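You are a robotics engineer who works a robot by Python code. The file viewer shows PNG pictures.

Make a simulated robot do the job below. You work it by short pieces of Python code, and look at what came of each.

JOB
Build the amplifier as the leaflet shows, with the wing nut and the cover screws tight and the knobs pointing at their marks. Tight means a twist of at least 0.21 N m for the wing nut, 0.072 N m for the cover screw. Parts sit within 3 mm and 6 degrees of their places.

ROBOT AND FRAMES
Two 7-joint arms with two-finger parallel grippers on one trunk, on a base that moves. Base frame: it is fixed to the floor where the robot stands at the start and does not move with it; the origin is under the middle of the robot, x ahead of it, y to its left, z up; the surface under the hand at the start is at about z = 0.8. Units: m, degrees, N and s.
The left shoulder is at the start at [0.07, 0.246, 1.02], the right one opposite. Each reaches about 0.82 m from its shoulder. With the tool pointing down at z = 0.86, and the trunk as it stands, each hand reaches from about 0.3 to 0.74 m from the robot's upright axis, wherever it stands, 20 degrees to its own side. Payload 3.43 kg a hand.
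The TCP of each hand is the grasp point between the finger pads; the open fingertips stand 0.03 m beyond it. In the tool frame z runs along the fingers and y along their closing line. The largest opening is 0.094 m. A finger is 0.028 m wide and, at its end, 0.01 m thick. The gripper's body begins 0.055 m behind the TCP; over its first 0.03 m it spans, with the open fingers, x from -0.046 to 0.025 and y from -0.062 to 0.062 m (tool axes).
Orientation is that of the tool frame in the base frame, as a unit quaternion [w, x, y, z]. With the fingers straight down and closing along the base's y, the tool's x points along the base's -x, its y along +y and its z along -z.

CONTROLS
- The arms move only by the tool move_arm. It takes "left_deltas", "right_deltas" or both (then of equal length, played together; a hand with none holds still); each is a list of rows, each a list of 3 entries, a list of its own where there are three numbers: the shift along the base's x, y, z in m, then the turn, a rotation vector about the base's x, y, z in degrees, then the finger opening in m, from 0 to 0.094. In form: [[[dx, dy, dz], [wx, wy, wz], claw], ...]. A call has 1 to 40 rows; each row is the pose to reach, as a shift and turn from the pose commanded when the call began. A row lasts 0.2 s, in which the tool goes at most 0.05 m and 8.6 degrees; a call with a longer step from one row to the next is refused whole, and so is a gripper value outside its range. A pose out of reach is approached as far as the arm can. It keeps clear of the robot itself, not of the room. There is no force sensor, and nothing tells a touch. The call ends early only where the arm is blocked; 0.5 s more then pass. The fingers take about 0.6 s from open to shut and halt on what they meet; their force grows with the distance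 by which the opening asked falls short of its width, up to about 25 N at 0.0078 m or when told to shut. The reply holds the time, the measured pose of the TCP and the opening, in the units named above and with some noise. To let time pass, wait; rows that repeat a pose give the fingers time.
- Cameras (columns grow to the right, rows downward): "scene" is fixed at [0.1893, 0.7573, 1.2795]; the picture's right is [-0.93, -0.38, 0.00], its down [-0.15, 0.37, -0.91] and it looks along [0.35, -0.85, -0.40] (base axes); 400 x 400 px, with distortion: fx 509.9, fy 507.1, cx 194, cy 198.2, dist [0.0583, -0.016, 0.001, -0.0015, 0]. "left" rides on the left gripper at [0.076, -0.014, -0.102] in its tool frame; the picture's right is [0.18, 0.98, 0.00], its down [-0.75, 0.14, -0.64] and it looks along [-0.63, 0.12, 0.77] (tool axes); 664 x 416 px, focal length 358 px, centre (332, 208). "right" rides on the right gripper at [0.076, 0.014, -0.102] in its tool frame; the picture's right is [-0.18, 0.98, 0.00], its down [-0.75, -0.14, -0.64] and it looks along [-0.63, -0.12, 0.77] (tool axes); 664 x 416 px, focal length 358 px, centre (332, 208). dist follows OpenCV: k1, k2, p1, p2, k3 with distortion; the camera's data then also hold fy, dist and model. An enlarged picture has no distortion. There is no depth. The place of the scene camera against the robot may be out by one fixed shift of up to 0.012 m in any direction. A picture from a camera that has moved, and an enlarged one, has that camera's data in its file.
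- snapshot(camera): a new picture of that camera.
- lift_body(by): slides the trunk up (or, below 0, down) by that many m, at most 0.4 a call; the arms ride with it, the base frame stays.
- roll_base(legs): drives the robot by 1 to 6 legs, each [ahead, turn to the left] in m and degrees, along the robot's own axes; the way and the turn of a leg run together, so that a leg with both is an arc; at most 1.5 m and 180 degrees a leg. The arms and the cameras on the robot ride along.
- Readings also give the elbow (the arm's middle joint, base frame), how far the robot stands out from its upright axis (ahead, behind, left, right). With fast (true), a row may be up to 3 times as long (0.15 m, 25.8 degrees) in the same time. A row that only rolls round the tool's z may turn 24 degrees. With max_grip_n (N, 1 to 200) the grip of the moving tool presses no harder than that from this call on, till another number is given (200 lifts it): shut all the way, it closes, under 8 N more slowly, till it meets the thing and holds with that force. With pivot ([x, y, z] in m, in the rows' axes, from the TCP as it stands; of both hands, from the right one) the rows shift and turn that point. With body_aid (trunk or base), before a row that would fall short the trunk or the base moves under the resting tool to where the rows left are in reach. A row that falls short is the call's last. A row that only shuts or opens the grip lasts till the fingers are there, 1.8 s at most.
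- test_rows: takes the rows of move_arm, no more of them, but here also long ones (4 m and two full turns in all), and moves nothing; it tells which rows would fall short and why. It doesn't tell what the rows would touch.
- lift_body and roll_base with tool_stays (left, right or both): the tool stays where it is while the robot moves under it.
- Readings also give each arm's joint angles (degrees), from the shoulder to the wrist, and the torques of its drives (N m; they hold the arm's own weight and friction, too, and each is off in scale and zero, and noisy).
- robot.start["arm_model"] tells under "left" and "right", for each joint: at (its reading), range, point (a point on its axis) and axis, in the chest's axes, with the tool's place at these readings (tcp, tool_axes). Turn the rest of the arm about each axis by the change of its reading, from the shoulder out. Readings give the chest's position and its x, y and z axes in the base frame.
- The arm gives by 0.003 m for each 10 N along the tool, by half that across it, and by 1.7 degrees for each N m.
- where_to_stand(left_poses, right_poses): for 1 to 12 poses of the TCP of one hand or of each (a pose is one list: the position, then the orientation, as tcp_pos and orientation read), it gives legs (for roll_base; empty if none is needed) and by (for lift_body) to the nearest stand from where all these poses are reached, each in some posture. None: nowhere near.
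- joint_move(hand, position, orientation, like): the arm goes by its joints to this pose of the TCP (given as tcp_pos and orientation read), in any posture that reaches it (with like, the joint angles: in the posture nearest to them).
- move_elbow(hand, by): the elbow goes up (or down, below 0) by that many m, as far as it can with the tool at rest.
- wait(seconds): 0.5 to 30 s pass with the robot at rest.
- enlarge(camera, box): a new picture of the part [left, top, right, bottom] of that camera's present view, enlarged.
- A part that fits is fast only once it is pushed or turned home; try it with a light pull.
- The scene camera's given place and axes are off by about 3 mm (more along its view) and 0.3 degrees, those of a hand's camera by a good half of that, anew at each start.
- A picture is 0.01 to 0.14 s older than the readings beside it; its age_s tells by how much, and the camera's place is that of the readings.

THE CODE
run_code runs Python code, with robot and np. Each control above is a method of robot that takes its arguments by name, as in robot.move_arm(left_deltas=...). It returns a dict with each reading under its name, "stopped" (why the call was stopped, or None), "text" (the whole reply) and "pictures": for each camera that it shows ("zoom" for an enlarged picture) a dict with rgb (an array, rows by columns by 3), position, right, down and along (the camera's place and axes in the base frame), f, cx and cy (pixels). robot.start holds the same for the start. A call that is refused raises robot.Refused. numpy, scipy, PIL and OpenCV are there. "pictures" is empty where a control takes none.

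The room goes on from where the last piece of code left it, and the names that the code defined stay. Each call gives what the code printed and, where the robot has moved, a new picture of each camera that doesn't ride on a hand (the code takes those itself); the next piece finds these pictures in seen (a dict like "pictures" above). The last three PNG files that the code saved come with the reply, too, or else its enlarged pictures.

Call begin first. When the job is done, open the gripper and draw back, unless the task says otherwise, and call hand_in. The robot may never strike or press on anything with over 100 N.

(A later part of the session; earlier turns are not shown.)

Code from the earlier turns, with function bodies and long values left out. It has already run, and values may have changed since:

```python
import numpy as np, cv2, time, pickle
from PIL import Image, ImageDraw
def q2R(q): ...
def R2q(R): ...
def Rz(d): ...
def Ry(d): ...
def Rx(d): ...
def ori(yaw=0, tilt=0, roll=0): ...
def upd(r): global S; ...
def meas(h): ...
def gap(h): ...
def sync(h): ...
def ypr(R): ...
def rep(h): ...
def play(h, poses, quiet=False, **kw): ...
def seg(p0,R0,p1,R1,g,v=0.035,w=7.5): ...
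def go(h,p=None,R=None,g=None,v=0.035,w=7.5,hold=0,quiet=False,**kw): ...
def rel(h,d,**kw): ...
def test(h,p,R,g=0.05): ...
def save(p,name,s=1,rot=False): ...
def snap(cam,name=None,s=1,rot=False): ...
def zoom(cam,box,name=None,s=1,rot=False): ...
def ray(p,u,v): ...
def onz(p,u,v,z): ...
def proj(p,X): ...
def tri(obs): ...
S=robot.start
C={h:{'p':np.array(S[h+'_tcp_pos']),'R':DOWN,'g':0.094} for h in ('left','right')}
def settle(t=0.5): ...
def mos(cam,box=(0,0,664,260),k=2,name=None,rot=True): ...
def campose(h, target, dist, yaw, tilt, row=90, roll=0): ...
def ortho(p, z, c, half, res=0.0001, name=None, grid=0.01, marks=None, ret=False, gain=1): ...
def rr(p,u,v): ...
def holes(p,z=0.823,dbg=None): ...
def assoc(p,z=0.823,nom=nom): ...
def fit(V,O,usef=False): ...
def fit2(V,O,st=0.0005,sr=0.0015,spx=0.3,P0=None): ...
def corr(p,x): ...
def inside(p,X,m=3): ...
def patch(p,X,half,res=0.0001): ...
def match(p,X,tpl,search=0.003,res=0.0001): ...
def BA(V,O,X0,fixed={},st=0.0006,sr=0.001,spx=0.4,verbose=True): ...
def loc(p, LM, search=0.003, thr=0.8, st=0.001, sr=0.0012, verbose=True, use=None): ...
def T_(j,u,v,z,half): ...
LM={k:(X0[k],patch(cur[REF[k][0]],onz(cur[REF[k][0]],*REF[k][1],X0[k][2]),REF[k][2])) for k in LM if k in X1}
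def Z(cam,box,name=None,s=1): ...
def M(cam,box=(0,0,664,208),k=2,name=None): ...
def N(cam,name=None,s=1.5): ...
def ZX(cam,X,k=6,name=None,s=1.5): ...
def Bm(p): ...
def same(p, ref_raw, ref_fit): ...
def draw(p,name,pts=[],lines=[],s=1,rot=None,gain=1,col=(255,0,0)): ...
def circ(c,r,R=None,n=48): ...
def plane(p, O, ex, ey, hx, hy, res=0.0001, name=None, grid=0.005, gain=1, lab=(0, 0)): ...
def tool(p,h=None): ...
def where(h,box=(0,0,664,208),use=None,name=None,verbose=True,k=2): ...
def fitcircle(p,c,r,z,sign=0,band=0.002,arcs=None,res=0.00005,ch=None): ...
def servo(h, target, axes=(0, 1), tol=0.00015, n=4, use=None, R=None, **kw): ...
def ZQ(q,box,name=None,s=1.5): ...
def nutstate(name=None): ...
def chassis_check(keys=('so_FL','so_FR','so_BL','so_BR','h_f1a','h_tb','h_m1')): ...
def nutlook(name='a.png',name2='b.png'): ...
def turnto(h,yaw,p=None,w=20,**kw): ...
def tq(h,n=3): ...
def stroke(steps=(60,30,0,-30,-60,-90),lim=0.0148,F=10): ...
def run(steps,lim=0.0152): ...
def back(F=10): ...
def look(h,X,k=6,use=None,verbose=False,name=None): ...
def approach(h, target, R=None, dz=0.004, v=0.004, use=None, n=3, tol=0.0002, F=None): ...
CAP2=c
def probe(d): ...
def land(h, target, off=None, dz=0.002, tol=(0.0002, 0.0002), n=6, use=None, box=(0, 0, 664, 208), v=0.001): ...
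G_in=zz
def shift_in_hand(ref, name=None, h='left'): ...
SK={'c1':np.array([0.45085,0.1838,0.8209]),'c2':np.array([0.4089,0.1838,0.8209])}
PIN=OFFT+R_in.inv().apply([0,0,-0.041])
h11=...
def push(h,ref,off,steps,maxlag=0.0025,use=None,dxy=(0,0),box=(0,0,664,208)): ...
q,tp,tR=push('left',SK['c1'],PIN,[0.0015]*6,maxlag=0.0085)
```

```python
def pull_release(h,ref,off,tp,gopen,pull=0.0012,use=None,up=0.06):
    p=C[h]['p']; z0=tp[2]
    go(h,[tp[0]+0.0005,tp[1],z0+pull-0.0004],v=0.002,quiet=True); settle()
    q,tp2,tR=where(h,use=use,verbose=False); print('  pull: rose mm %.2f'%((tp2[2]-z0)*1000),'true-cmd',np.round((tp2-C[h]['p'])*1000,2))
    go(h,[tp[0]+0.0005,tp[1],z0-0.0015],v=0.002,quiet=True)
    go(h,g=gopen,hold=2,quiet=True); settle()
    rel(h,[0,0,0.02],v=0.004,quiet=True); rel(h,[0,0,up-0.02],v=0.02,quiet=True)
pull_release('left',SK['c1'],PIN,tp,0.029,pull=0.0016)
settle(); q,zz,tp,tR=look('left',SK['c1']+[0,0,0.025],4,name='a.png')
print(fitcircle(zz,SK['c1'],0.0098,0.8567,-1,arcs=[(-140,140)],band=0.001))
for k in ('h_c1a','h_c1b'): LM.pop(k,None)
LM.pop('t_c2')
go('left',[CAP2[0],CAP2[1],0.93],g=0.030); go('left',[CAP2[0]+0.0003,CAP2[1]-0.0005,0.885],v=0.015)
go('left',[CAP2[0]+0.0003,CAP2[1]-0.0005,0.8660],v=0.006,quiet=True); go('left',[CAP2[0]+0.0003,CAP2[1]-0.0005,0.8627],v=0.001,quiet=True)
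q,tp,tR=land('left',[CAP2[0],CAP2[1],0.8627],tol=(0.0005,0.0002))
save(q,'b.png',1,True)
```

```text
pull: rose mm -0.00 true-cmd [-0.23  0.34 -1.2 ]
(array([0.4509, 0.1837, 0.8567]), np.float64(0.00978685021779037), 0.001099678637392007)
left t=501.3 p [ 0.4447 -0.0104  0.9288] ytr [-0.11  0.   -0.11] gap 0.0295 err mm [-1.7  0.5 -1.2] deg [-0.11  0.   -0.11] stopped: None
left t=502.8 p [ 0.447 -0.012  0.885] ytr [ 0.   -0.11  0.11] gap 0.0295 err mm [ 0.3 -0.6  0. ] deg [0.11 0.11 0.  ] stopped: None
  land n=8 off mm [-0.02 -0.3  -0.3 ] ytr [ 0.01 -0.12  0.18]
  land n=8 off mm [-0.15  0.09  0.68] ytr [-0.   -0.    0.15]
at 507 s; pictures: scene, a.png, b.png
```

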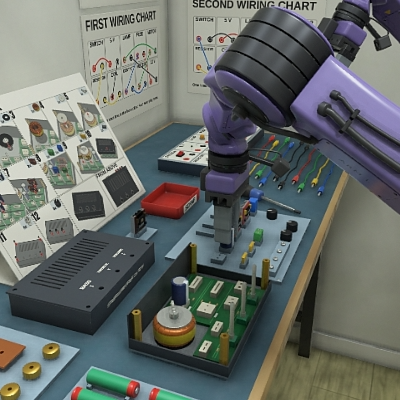

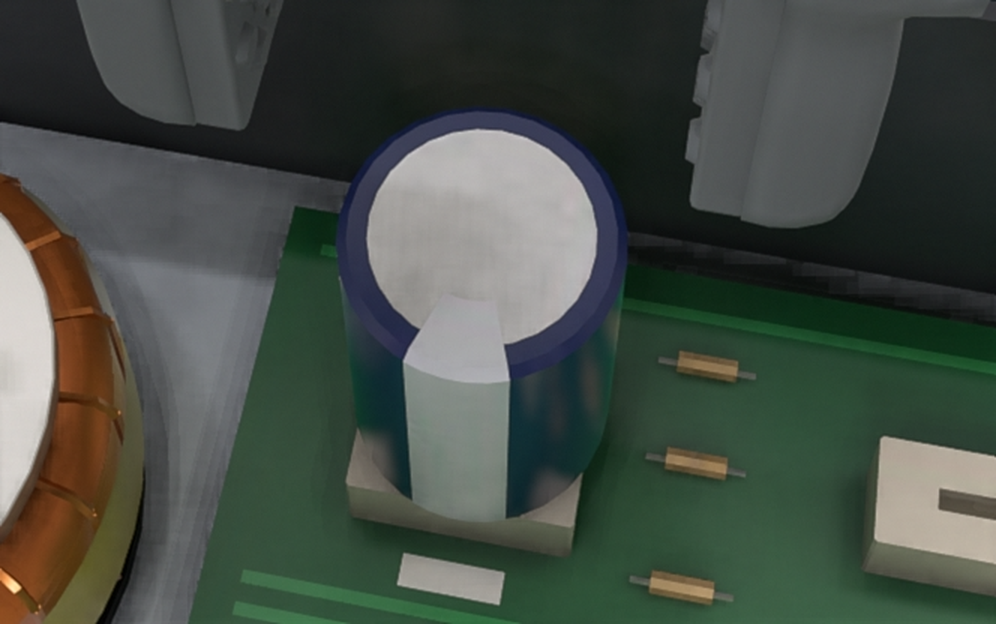

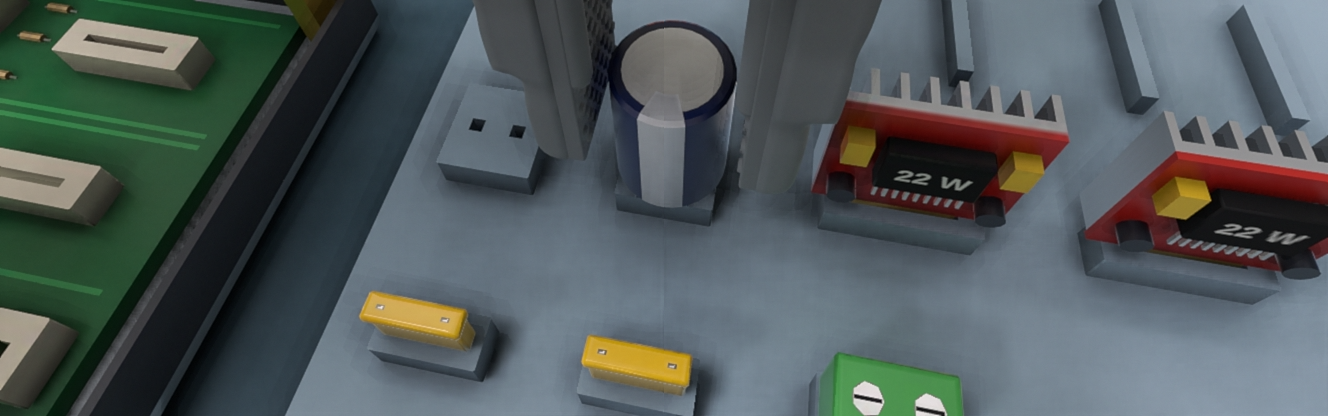

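```python
def addlm(name,p,X,half): 
    half=(half,half) if np.isscalar(half) else half
    LM[name]=(np.array(X,float),patch(p,np.array(X,float),half))
addlm('a_cap1',zz,[0.4509,0.1837,0.8567],0.011)
go('left',g=0.0,max_grip_n=25); settle()
q,zz,tp,tR=look('left',CAP2-[0.005,0,0.005],4,verbose=True)
c,r,e=fitcircle(zz,CAP2,0.0098,0.8507,-1,arcs=[(-140,140)],band=0.001); print(c,r,e,(c-CAP2)*1000)
G_in=zz; PIN=tR.inv().apply(c-[0,0,0.0358]-tp); print(PIN)   # underside of the body
rel('left',[0,0,0.012],v=0.002); rel('left',[0,0,0.03],v=0.01); go('left',[0.446,-0.011,0.96]); settle()
shift_in_hand(G_in,'a.png')
q,tp,tR=where('left')
addlm('t_hc1',q,[0.4462,0.031,0.8149],(0.003,0.008)); addlm('t_hc2',q,[0.4462,-0.0109,0.8149],(0.003,0.008))
def hover(h,ref,off,clear,R=None,bias=(-0.0007,0.0002,0.0003),zs=0.96,**kw):
    R=C[h]['R'] if R is None else R
    t=np.array(ref)+[0,0,clear]; p=t-R.apply(off)-np.array(bias)
    go(h,[p[0],p[1],zs],R,quiet=True); go(h,p+[0,0,0.012],v=0.02,quiet=True); go(h,p+[0,0,0.002],v=0.004,quiet=True); go(h,p,v=0.001,quiet=True)
    return land(h,t,off=off,**kw)
q,tp,tR=hover('left',SK['c2'],PIN,0.0085)
save(q,'b.png',1,True)
```

```text
left t=507.7 p [ 0.4458 -0.0107  0.8628] ytr [ 0.   -0.11  0.11] gap 0.0237 err mm [-0.9  1.   0.4] deg [0.11 0.11 0.  ] stopped: None
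loc n=7/8 med 0.29 px dpos mm [ 0.13  0.32 -0.3 ] deg [-0.04  0.12 -0.03]
 true tcp [ 0.4467 -0.0112  0.8628] -cmd mm [0.01 0.53 0.38] ytr [-0.01 -0.03  0.18]
[ 0.4469 -0.0112  0.8507] 0.00982321621161959 0.0018715408715199583 [ 0.4761 -0.2219  0.    ]
[-0.0002 -0.0001  0.0479]
left t=509.9 p [ 0.4457 -0.0105  0.8745] ytr [ 0.   -0.11  0.11] gap 0.0237 err mm [-1.   1.2  0.1] deg [0.11 0.11 0.  ] stopped: None
left t=511.1 p [ 0.4457 -0.0111  0.9055] ytr [ 0.   -0.11  0.  ] gap 0.0237 err mm [-1.   0.6  1.1] deg [0.   0.11 0.  ] stopped: None
left t=512.2 p [ 0.4453 -0.0114  0.9604] ytr [ 0.   -0.11  0.11] gap 0.0237 err mm [-0.7 -0.4  0.4] deg [0.11 0.11 0.  ] stopped: None
loc n=19/19 med 0.18 px dpos mm [ 0.04 -1.93  0.29] deg [-0.09  0.04  0.07]
 true tcp [ 0.446  -0.0105  0.9604] -cmd mm [0.04 0.53 0.42] ytr [-0.02 -0.06  0.12]
  land n=19 off mm [-0.19  0.08 -0.25] ytr [-0.03 -0.04  0.07]
at 518 s; pictures: scene, a.png, b.png
```

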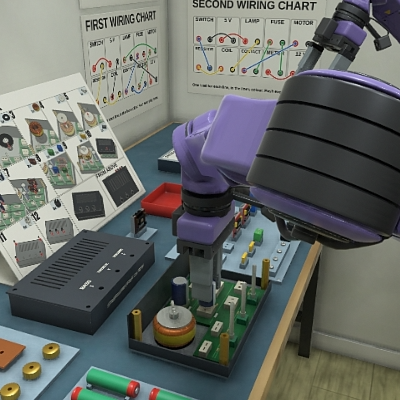

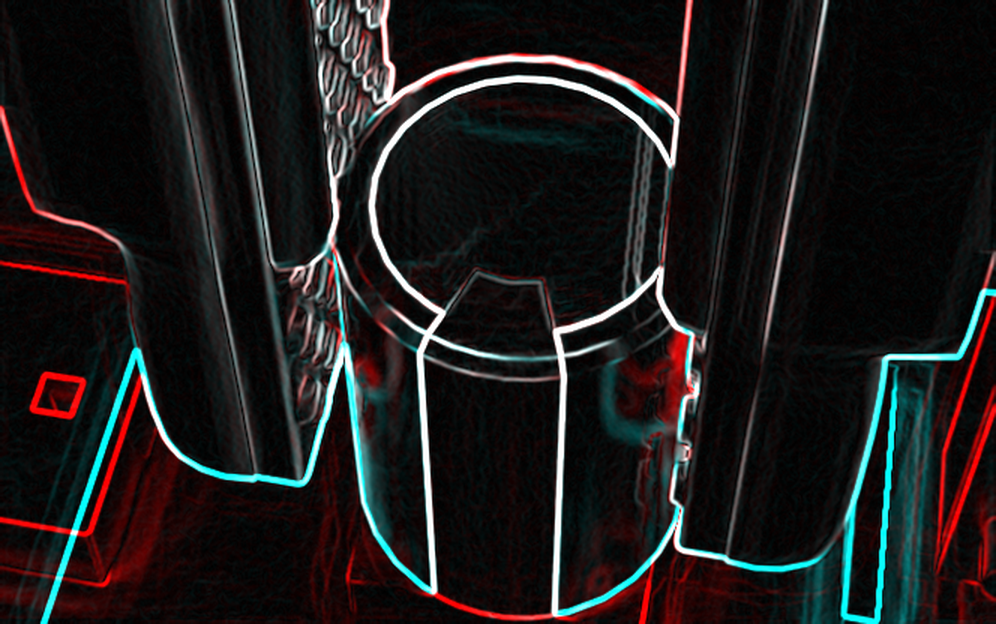

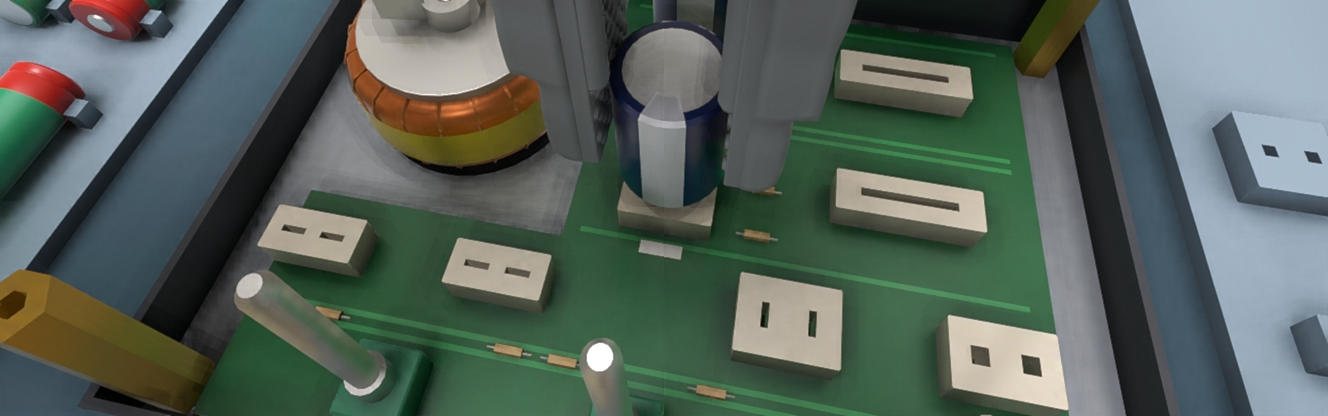

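```python
q,tp,tR=push('left',SK['c2'],PIN,[0.002]*3,maxlag=0.0035)
shift_in_hand(G_in,'a.png')
```

```text
push n=20 pin-ref mm [0.4  0.4  6.79] true-cmd [-0.33  0.55  0.59] ytr [-0.03  0.03  0.06] gap 0.0237 tq [10.87, -1.1, 6.68, -1.91] 
  push n=19 pin-ref mm [0.39 0.25 5.39] true-cmd [-0.31  0.39  1.19] ytr [-0.01  0.    0.08] gap 0.0237 tq [10.19, -1.64, 6.03, -1.55] 
  push n=18 pin-ref mm [0.39 0.09 4.65] true-cmd [-0.35  0.18  2.45] ytr [-0.01  0.05  0.14] gap 0.0237 tq [9.18, -2.04, 5.3, -1.19]
at 522 s; pictures: scene, a.png
```

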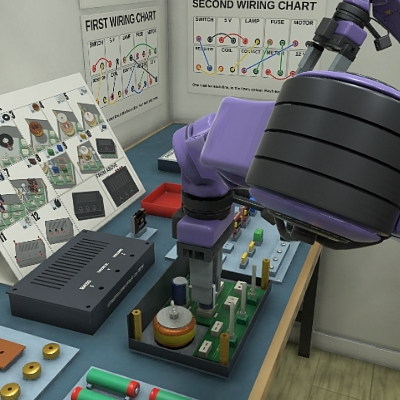

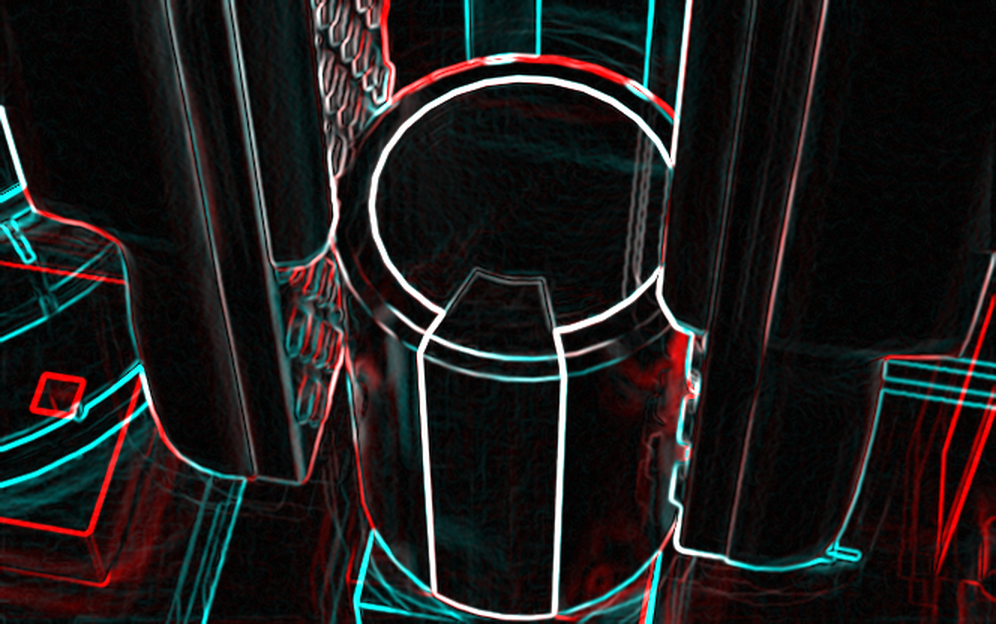

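```python
q,tp,tR=push('left',SK['c2'],PIN,[0.0015]*8,maxlag=0.0075)
shift_in_hand(G_in,'a.png')
```

```text
push n=18 pin-ref mm [0.36 0.06 4.15] true-cmd [-0.56  0.08  3.45] ytr [-0.01  0.26  0.21] gap 0.0237 tq [8.27, -2.08, 4.68, -0.13] 
  push n=18 pin-ref mm [ 0.38 -0.07  3.47] true-cmd [-0.43 -0.    4.27] ytr [-0.06  0.13  0.16] gap 0.0237 tq [8.35, -1.51, 4.58, -0.91] 
  push n=19 pin-ref mm [ 0.37 -0.18  2.86] true-cmd [-0.44 -0.12  5.16] ytr [-0.05  0.14  0.17] gap 0.0237 tq [7.83, -2.11, 4.05, -0.45] 
  push n=17 pin-ref mm [ 0.38 -0.17  2.26] true-cmd [-0.56  0.    6.06] ytr [-0.05  0.28  0.03] gap 0.0237 tq [6.75, -1.58, 2.96, 0.01] 
  push n=18 pin-ref mm [ 0.39 -0.3  -0.32] true-cmd [-0.43 -0.23  4.98] ytr [-0.04  0.14  0.15] gap 0.0237 tq [7.61, -1.83, 3.9, -0.4] 
  push n=16 pin-ref mm [ 0.39 -0.3  -0.33] true-cmd [-0.5  -0.14  6.46] ytr [-0.05  0.22  0.05] gap 0.0237 tq [6.61, -1.66, 2.61, 0.13] 
  push n=16 pin-ref mm [ 0.38 -0.3  -0.34] true-cmd [-0.52 -0.14  7.96] ytr [-0.04  0.25  0.04] gap 0.0237 tq [5.69, -2.14, 1.9, 0.61]
at 530 s; pictures: scene, a.png
```

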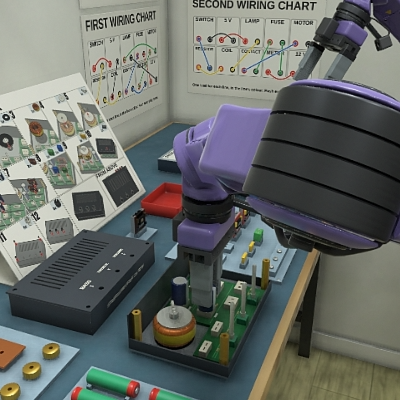

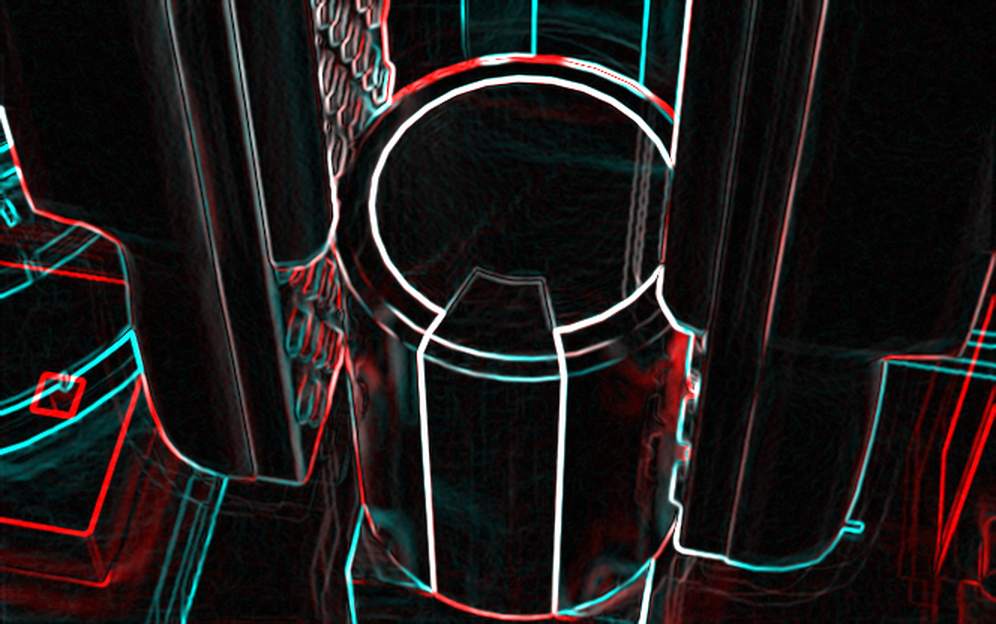

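```python
pull_release('left',SK['c2'],PIN,tp,0.029,pull=0.0016)
settle(); q,zz,tp,tR=look('left',SK['c2']+[0,0,0.025],4,name='a.png')
c,r,e=fitcircle(zz,SK['c2'],0.0098,0.8567,-1,arcs=[(-140,140)],band=0.001); print(c,r,e)
for k in ('h_c2a','h_c2b','p_mk2'): LM.pop(k,None)
addlm('a_cap2',zz,c,0.011)
go('left',[0.43,0.05,0.95],g=0.045); go('left',[0.447,-0.0625,0.95]); go('left',[0.447,-0.0625,0.91]); settle()
q,zz,tp,tR=look('left',[0.447,-0.0625,0.835],3,verbose=True,name='b.png')
ortho(zz,0.8507,(0.447,-0.0625),(0.018,0.028),0.00006,'c.png',grid=0.005)
```

```text
pull: rose mm 0.01 true-cmd [-0.17  0.04 -1.19]
[0.409  0.1836 0.8567] 0.009790480567375682 0.001438700650308912
left t=537.7 p [0.4306 0.051  0.9492] ytr [-0.23  0.11  0.  ] gap 0.0443 err mm [ 0.6  1.  -0.8] deg [ 0.   -0.11 -0.23] stopped: None
left t=539.1 p [ 0.4469 -0.0611  0.9507] ytr [-0.23  0.11  0.  ] gap 0.0443 err mm [-0.1  1.4  0.7] deg [ 0.   -0.11 -0.23] stopped: None
left t=540.1 p [ 0.4448 -0.0617  0.9111] ytr [-0.23  0.11  0.  ] gap 0.0443 err mm [-2.2  0.8  1.1] deg [ 0.   -0.11 -0.23] stopped: None
loc n=9/9 med 0.29 px dpos mm [0.27 0.25 0.04] deg [-0.09 -0.   -0.01]
 true tcp [ 0.4463 -0.0617  0.9103] -cmd mm [-0.72  0.77  0.3 ] ytr [-0.06  0.06  0.01]
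at 541 s; pictures: scene, a.png, b.png, c.png
```

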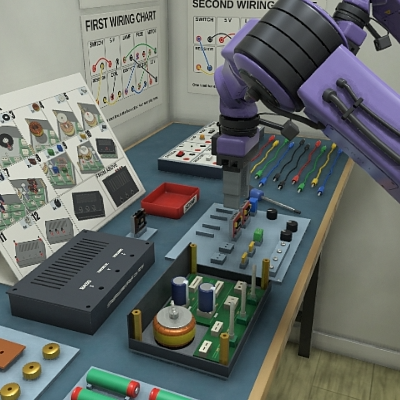

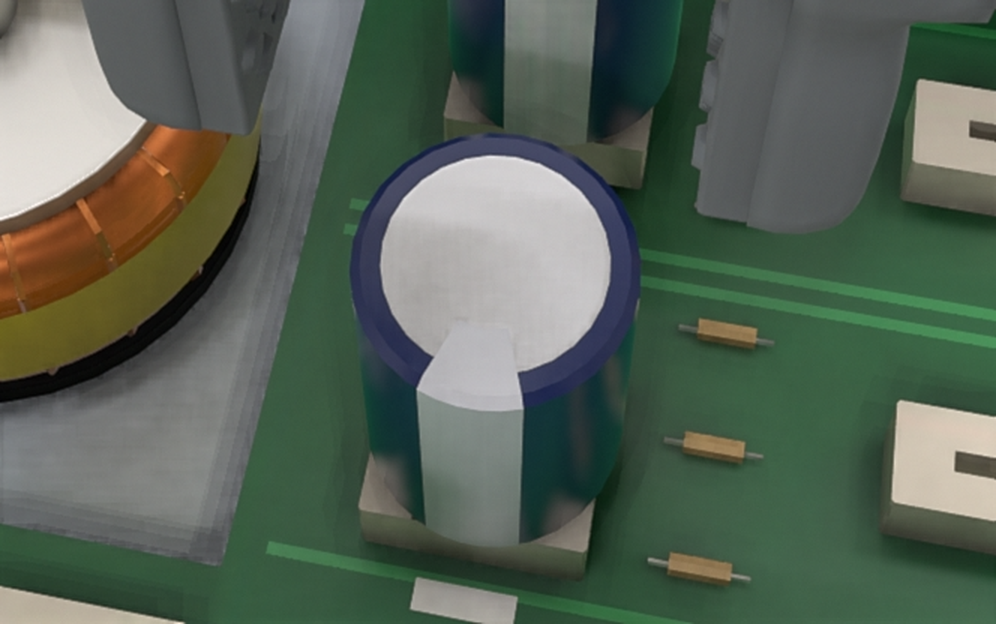

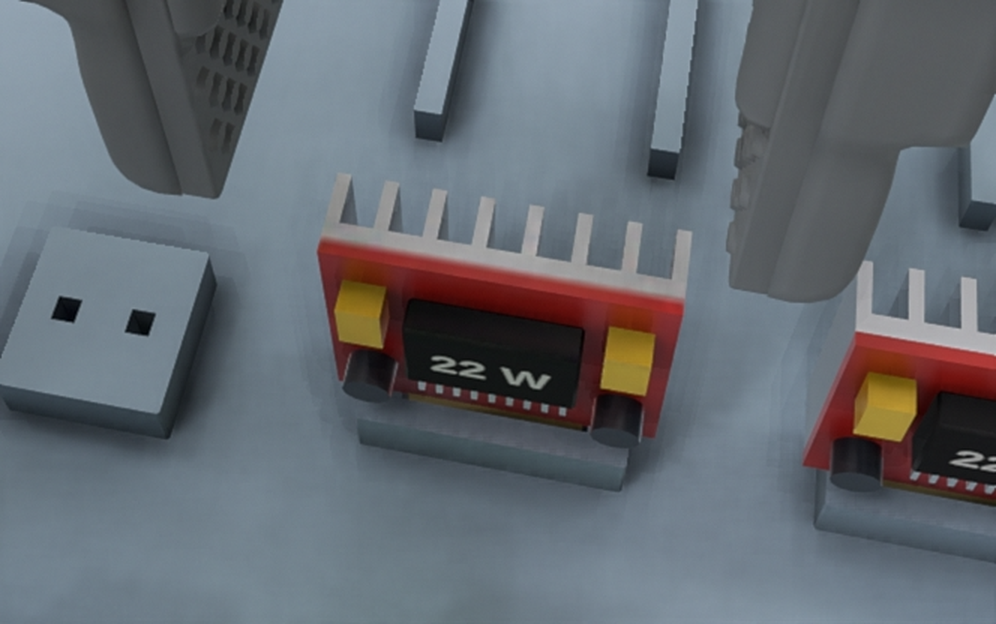

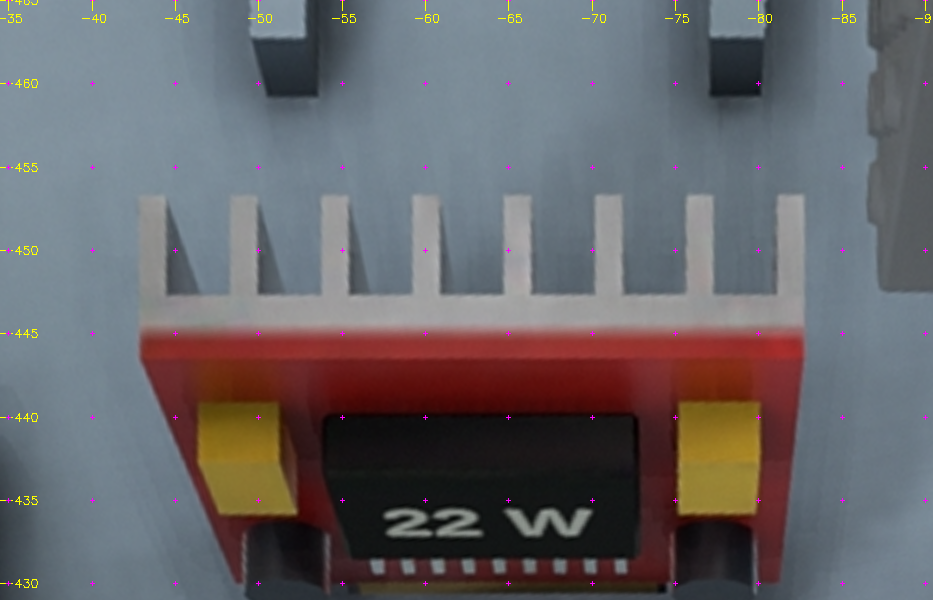

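```python
qq=q
addlm('t_rail1',zz,onz(zz,*proj(zz,[0.4628,-0.0515,0.8507]),0.814),(0.003,0.004))
MOD1=np.array([0.4444,-0.06275,0.8507])
TM=patch(zz,MOD1+[0.003,0,0],(0.007,0.014))   # template of the module's top, centred 3 mm behind the board
def findtop(p,X,T,s=0.003):
    uv,sc=match(p,X,T,s); return (onz(p,*uv,X[2]) if uv is not None else None),sc
X,sc=findtop(q,MOD1+[0.003,-0.058,0],TM); print(X,sc); MOD2=X-[0.003,0,0]
LM.pop('t_m1')
def grasp_at(h,t,g,bias=(-0.0003,0.0005,0.0002),tol=(0.0005,0.0002),top=0.03,use=None):
    p=np.array(t)-bias
    go(h,p+[0,0,top],g=g,v=0.02,quiet=True); go(h,p+[0,0,0.003],v=0.005,quiet=True); go(h,p,v=0.001,quiet=True)
    return land(h,t,tol=tol,use=use)
q,tp,tR=grasp_at('left',[0.4424,-0.06275,0.8607],0.0445)
save(q,'a.png',1,True)
```

```text
[ 0.4473 -0.1207  0.8507] 0.9250786900520325
  land n=5 off mm [ 0.78 -0.1  -0.57] ytr [-0.1   0.06 -0.01]
  land n=5 off mm [-0.33 -0.17 -0.18] ytr [-0.09  0.04  0.01]
at 546 s; pictures: scene, a.png
```

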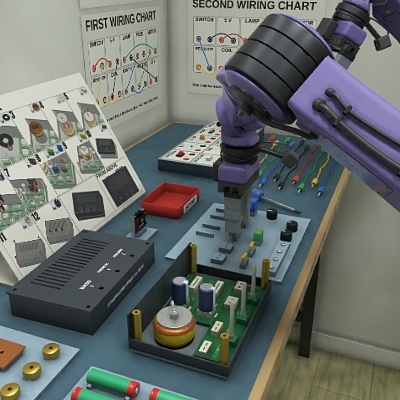

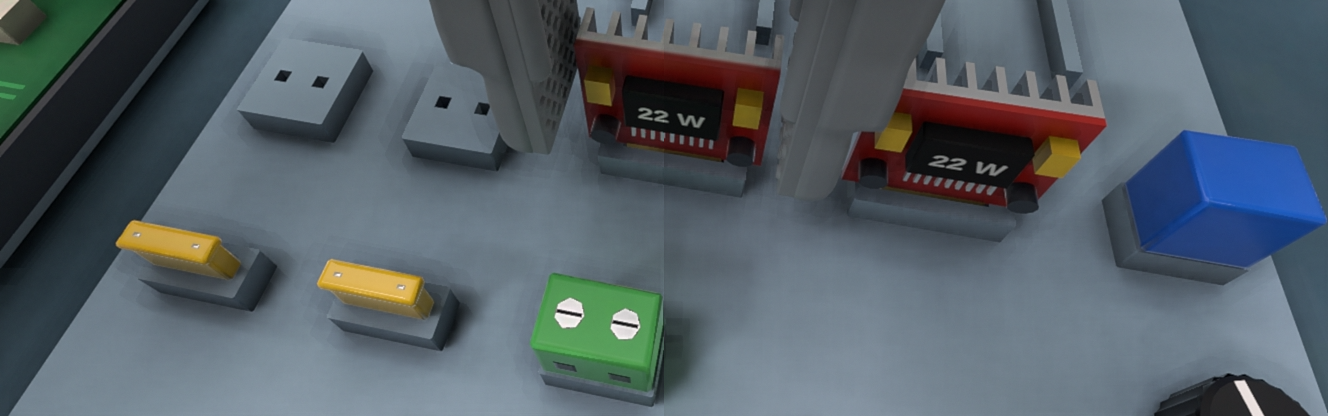

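```python
q,z0,tp0,tR0=look('left',MOD1-[0,0,0.018],3)
go('left',g=0.0,max_grip_n=25); settle()
q,zz,tp,tR=look('left',MOD1-[0,0,0.018],3,verbose=True)
X,sc=findtop(zz,MOD1+[0.003,0,0],TM); print((X-MOD1-[0.003,0,0])*1000,sc)
a=plane(z0,[0.4436,-0.06275,0.833],(0,-1,0),(0,0,1),0.025,0.025,0.0001,lab=(0,833)); b=plane(zz,[0.4436,-0.06275,0.833],(0,-1,0),(0,0,1),0.025,0.025,0.0001,lab=(0,833))
G_in=zz; PIN=tR.inv().apply(X-[0.003,0,0]-[0,0,0.0358]-tp); print(PIN); R_in=tR
rel('left',[0,0,0.012],v=0.002); rel('left',[0,0,0.03],v=0.01); go('left',[0.446,-0.0627,0.96]); settle()
z1=shift_in_hand(G_in,'b.png')
tp,tR=tool(z1); O=tp+tR.apply(PIN)
c=plane(z1,O+[-0.0008,0,0.0181],(0,-1,0),(0,0,1),0.025,0.035,0.0001,lab=(0,833))
Image.fromarray(np.hstack([np.pad(a,((100,100),(0,0),(0,0))),np.pad(b,((100,100),(0,0),(0,0))),c])).save('a.png')
q,zz,tp,tR=look('left',[0.4444,-0.06275,0.815],4,verbose=True)
ortho(zz,0.8149,(0.4444,-0.06275),(0.012,0.022),0.00005,'c.png',grid=0.005,gain=1.5,marks=[MOD1[:2]])
```

```text
left t=546.7 p [ 0.4425 -0.0642  0.8599] ytr [-0.23  0.11  0.  ] gap 0.039 err mm [-1.  -0.9 -0. ] deg [ 0.   -0.11 -0.23] stopped: None
loc n=5/6 med 0.14 px dpos mm [-0.09 -0.33  0.6 ] deg [0.   0.02 0.03]
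 true tcp [ 0.4429 -0.0628  0.8607] -cmd mm [-0.61  0.52  0.8 ] ytr [-0.09  0.03  0.04]
[ 0.356  -0.0489  0.    ] 0.8825455904006958
[-0.0019  0.      0.0458]
left t=548.8 p [ 0.4434 -0.0621  0.872 ] ytr [-0.23  0.11  0.  ] gap 0.039 err mm [-0.1  1.2  0.1] deg [ 0.   -0.11 -0.23] stopped: None
left t=550.0 p [ 0.4433 -0.0628  0.9022] ytr [-0.23  0.11  0.  ] gap 0.039 err mm [-0.2  0.5  0.3] deg [ 0.   -0.11 -0.23] stopped: None
left t=551.0 p [ 0.4445 -0.0625  0.96  ] ytr [-0.23  0.11  0.  ] gap 0.039 err mm [-1.5  0.2  0. ] deg [ 0.   -0.11 -0.23] stopped: None
loc n=16/16 med 0.17 px dpos mm [ 0.26  0.16 -0.23] deg [-0.1  -0.01 -0.03]
 true tcp [ 0.4445 -0.0625  0.9599] -cmd mm [-1.53  0.17 -0.06] ytr [-0.03  0.06  0.04]
at 551 s; pictures: scene, b.png, a.png, c.png
```

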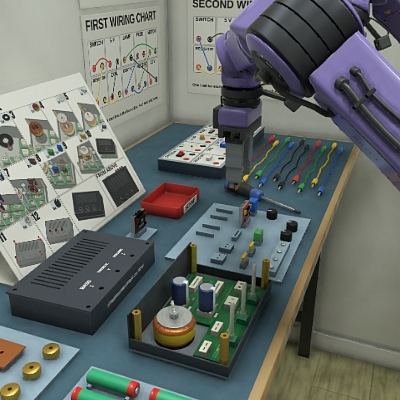

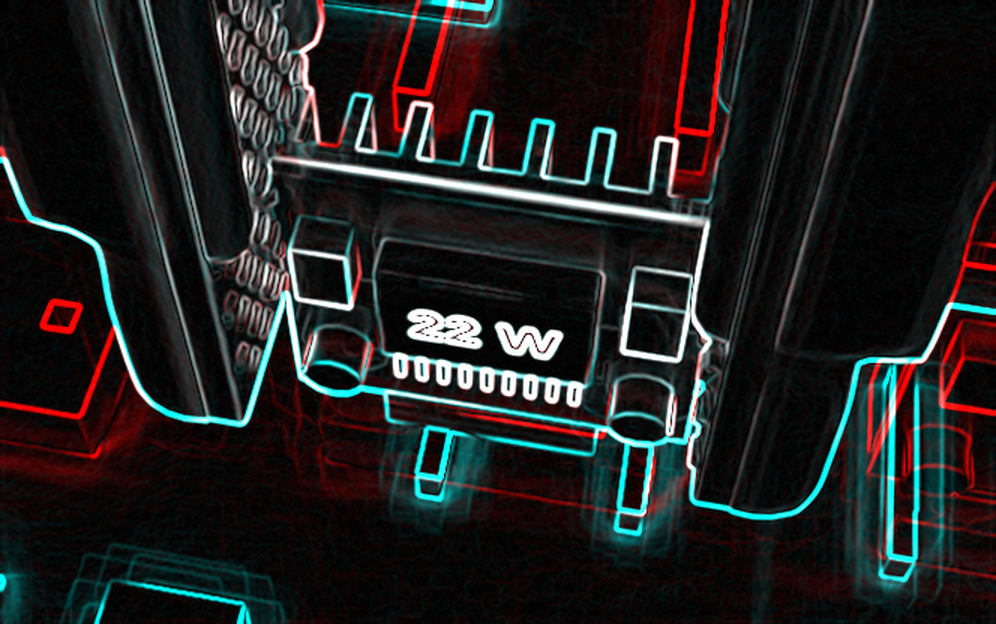

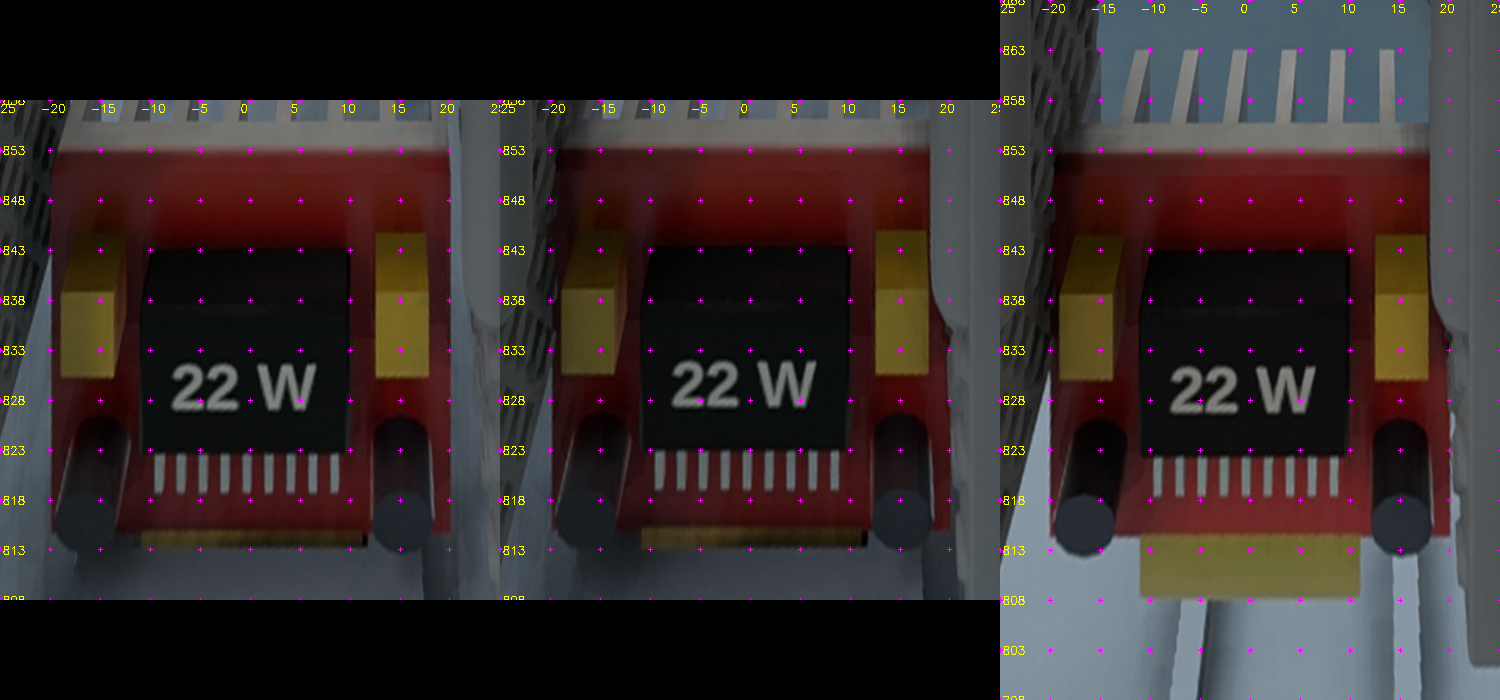

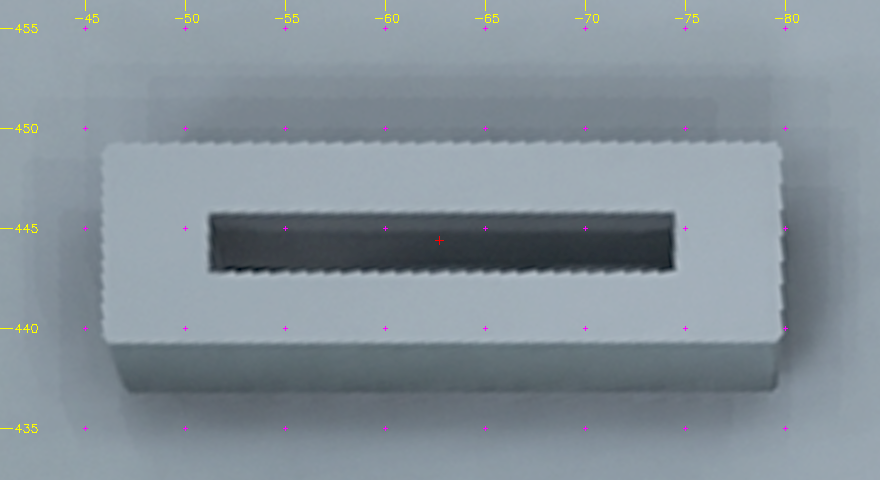

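```python
addlm('t_hm1',q,[0.4443,-0.0628,0.8149],(0.003,0.013))
PIN=PIN+[0.0002,0,0]
SK['m1']=np.array([0.4489,0.1279,0.8209]); SK['m2']=np.array([0.4130,0.1279,0.8209])
q,tp,tR=hover('left',SK['m1'],PIN,0.0088,tol=(0.00015,0.00015))
def showpin(ref,name,hx=0.016,hy=0.012,dx=-0.0008):
    q,zz,tp,tR=look('left',ref,5); O=tp+tR.apply(PIN)
    draw(zz,name,pts=[ref,O],s=1.5,gain=1.5); return zz
zz=showpin(SK['m1'],'a.png'); save(q,'b.png',1,True)
```

```text
land n=11 off mm [-0.19  0.42  0.26] ytr [-0.01 -0.03  0.01]
  land n=11 off mm [-0.16 -0.13 -0.13] ytr [-0.01 -0.02  0.03]
  land n=11 off mm [-0.05 -0.91 -0.75] ytr [-0.01 -0.04  0.  ]
  land n=11 off mm [ 0.45 -0.02  0.43] ytr [-0.01 -0.03 -0.02]
  land n=12 off mm [ 0.18  0.17 -0.21] ytr [-0.01  0.01  0.02]
  land n=11 off mm [ 0.34 -0.71  0.35] ytr [-0.01 -0.02  0.04]
at 566 s; pictures: scene, a.png, b.png
```

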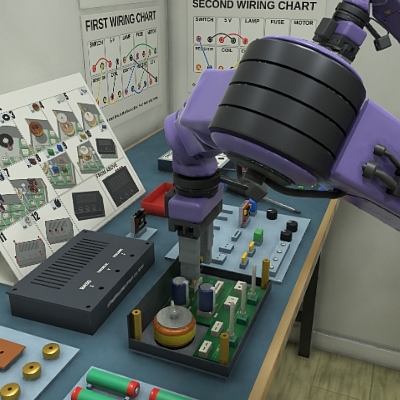

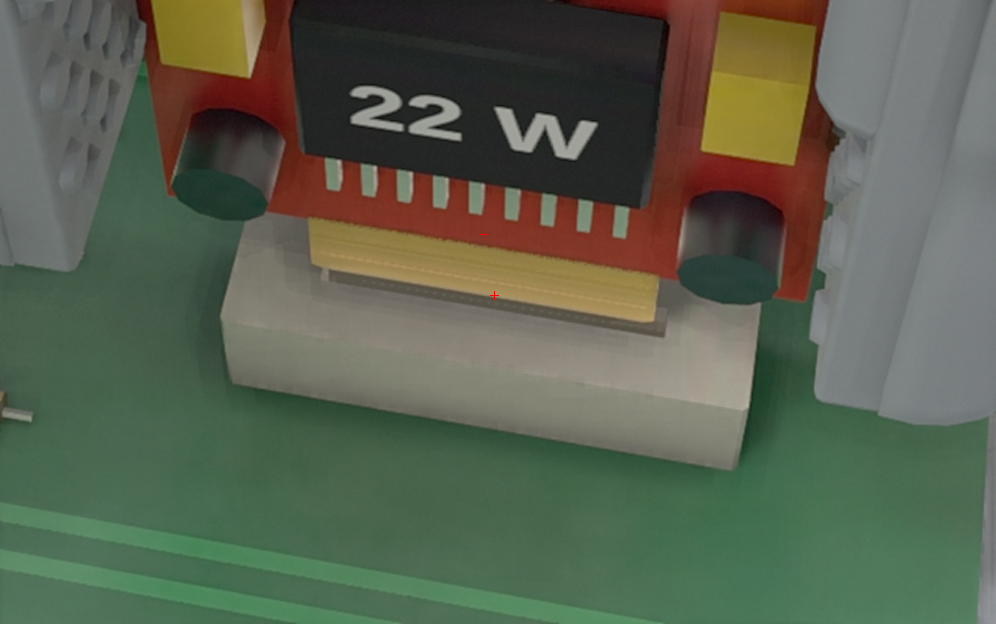

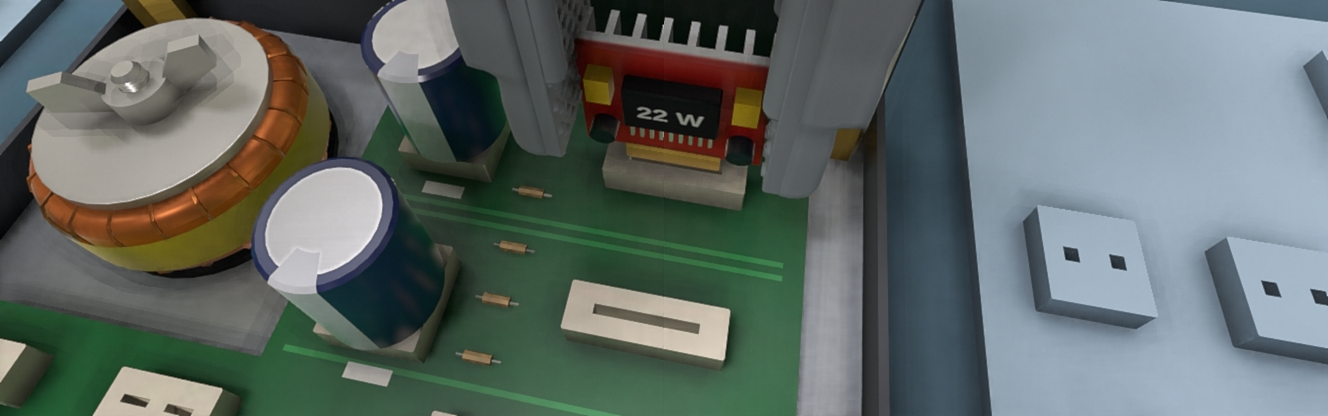

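```python
q,tp,tR=land('left',SK['m1']+[0,0,0.0085],off=PIN,tol=(0.00022,0.0002),n=10)
d=SK['m1']-(tp+tR.apply(PIN))
if np.abs(d[:2]).max()<0.00025:
    q,tp,tR=push('left',SK['m1'],PIN,[0.002,0.0015],maxlag=0.0018)
zz=showpin(SK['m1'],'a.png')
```

```text
land n=11 off mm [ 0.31 -0.71  0.  ] ytr [-0.01 -0.01  0.02]
  land n=11 off mm [-0.38  0.34 -0.63] ytr [ 0.   -0.04  0.04]
  land n=12 off mm [0.23 0.16 0.13] ytr [-0.01 -0.02 -0.02]
  land n=12 off mm [-0.04  0.52 -0.53] ytr [-0.01 -0.01  0.02]
  land n=11 off mm [ 0.06 -0.02  0.28] ytr [-0.02 -0.02 -0.  ]
  push n=11 pin-ref mm [ 0.24 -0.12  6.71] true-cmd [-0.55  0.41  0.66] ytr [-0.01  0.06  0.05] gap 0.039 tq [12.44, 0.25, 6.34, -1.87] 
  push n=11 pin-ref mm [ 0.19 -0.35  5.91] true-cmd [-0.78  0.12  1.35] ytr [-0.02  0.27  0.1 ] gap 0.039 tq [11.16, -0.01, 5.83, -1.1]
at 576 s; pictures: scene, a.png
```

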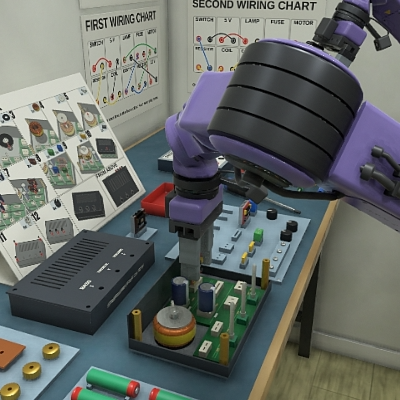

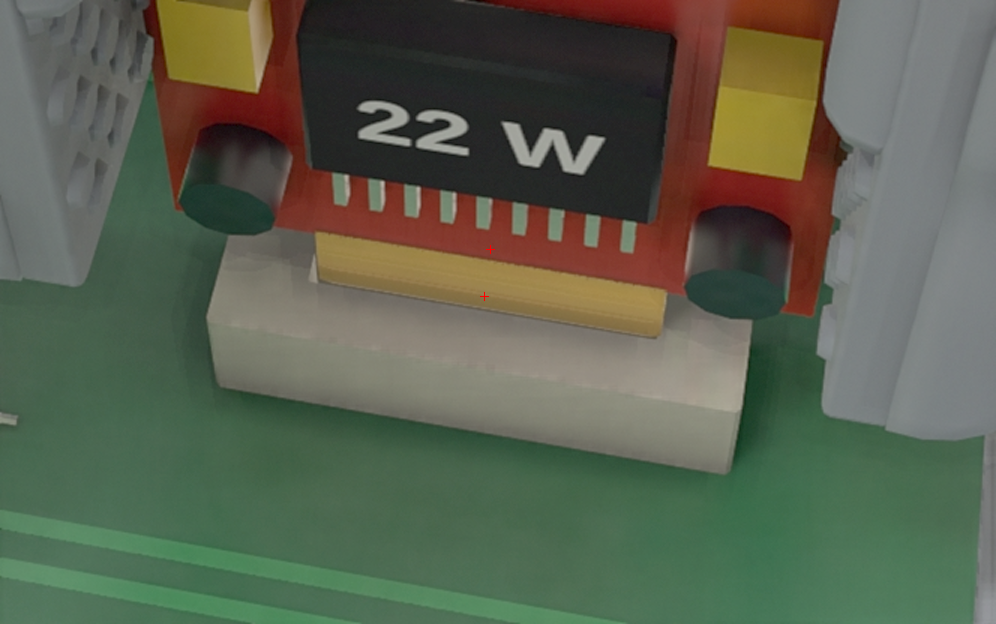

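```python
q,tp,tR=push('left',SK['m1'],PIN,[0.0015]*3,maxlag=0.004,dxy=(0,0.0002))
zz=showpin(SK['m1'],'a.png'); shift_in_hand(G_in,'b.png')
```

```text
push n=11 pin-ref mm [ 0.23 -0.37  5.6 ] true-cmd [-0.7   0.04  2.55] ytr [-0.03  0.22 -0.07] gap 0.039 tq [10.84, 0.68, 4.94, -1.12] 
  push n=11 pin-ref mm [ 0.25 -0.39  5.29] true-cmd [-0.64 -0.07  3.74] ytr [0.01 0.17 0.05] gap 0.039 tq [10.27, -0.16, 5.0, -1.15] 
  push n=11 pin-ref mm [ 0.24 -0.44  4.37] true-cmd [-0.73 -0.11  4.31] ytr [0.01 0.28 0.04] gap 0.039 tq [9.03, -0.48, 3.99, -0.43]
at 580 s; pictures: scene, a.png, b.png
```

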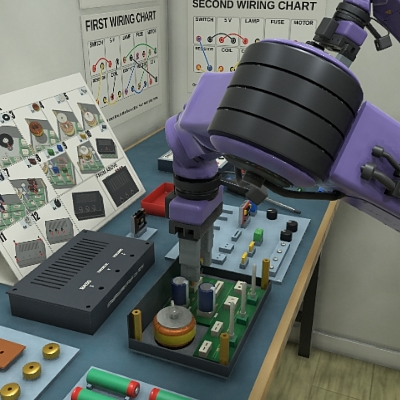

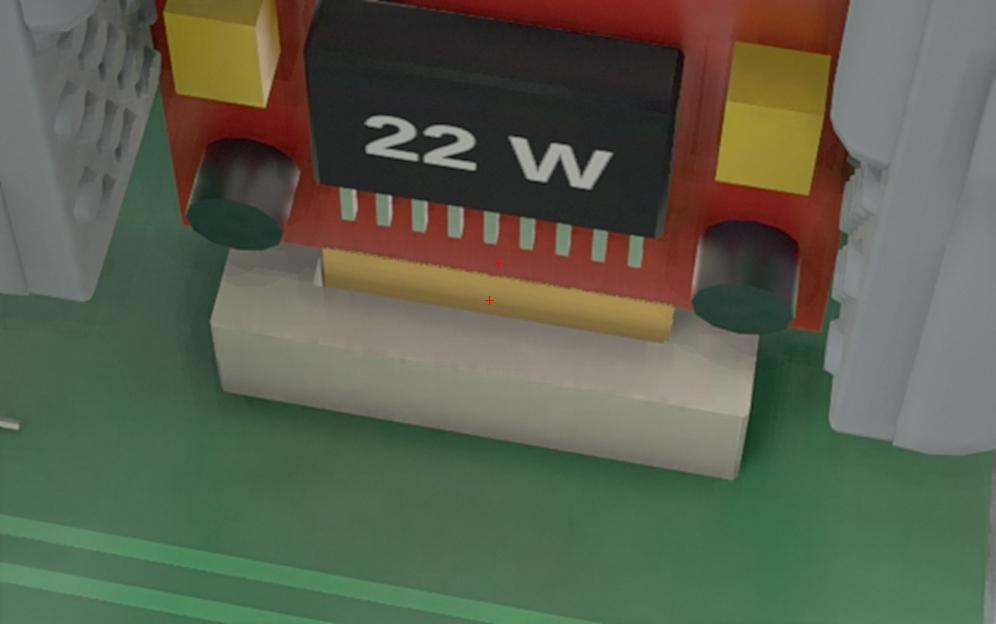

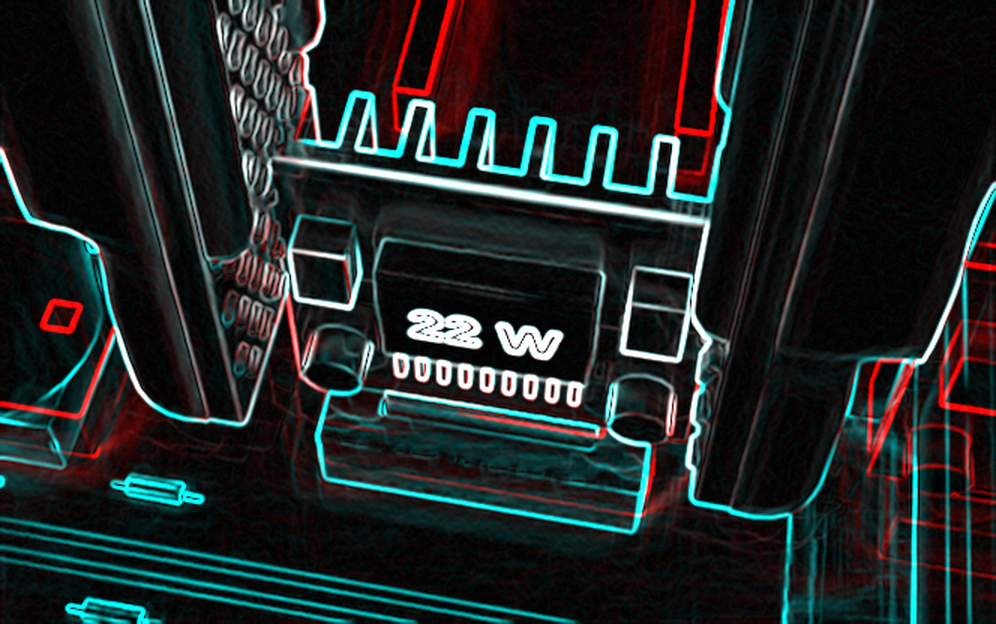

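```python
q,tp,tR=push('left',SK['m1'],PIN,[0.0015]*8,maxlag=0.0085,dxy=(-0.0001,0.0005))
zz=showpin(SK['m1'],'a.png'); shift_in_hand(G_in,'b.png')
```

```text
push n=11 pin-ref mm [ 0.22 -0.4   4.24] true-cmd [-0.71 -0.47  5.68] ytr [ 0.    0.34 -0.09] gap 0.039 tq [8.48, -0.14, 3.17, -0.24] 
  push n=11 pin-ref mm [ 0.21 -0.32  4.01] true-cmd [-0.76 -0.37  6.95] ytr [ 0.02  0.4  -0.12] gap 0.039 tq [7.73, -0.45, 2.7, 0.26] 
  push n=13 pin-ref mm [ 0.19 -0.12  2.33] true-cmd [-0.79 -0.2   6.77] ytr [ 0.05  0.42 -0.08] gap 0.039 tq [8.03, -0.69, 2.95, -0.02] 
  push n=12 pin-ref mm [ 0.23 -0.17 -0.13] true-cmd [-0.64 -0.35  5.82] ytr [0.05 0.28 0.05] gap 0.039 tq [8.19, -0.64, 3.5, -0.21] 
  push n=12 pin-ref mm [ 0.22 -0.14 -0.18] true-cmd [-0.72 -0.25  7.26] ytr [ 0.03  0.37 -0.04] gap 0.039 tq [6.72, -0.64, 1.85, 0.63] 
  push n=12 pin-ref mm [ 0.22 -0.15 -0.18] true-cmd [-0.77 -0.27  8.76] ytr [ 0.04  0.42 -0.03] gap 0.039 tq [6.05, -0.86, 1.25, 1.09]
at 586 s; pictures: scene, a.png, b.png
```

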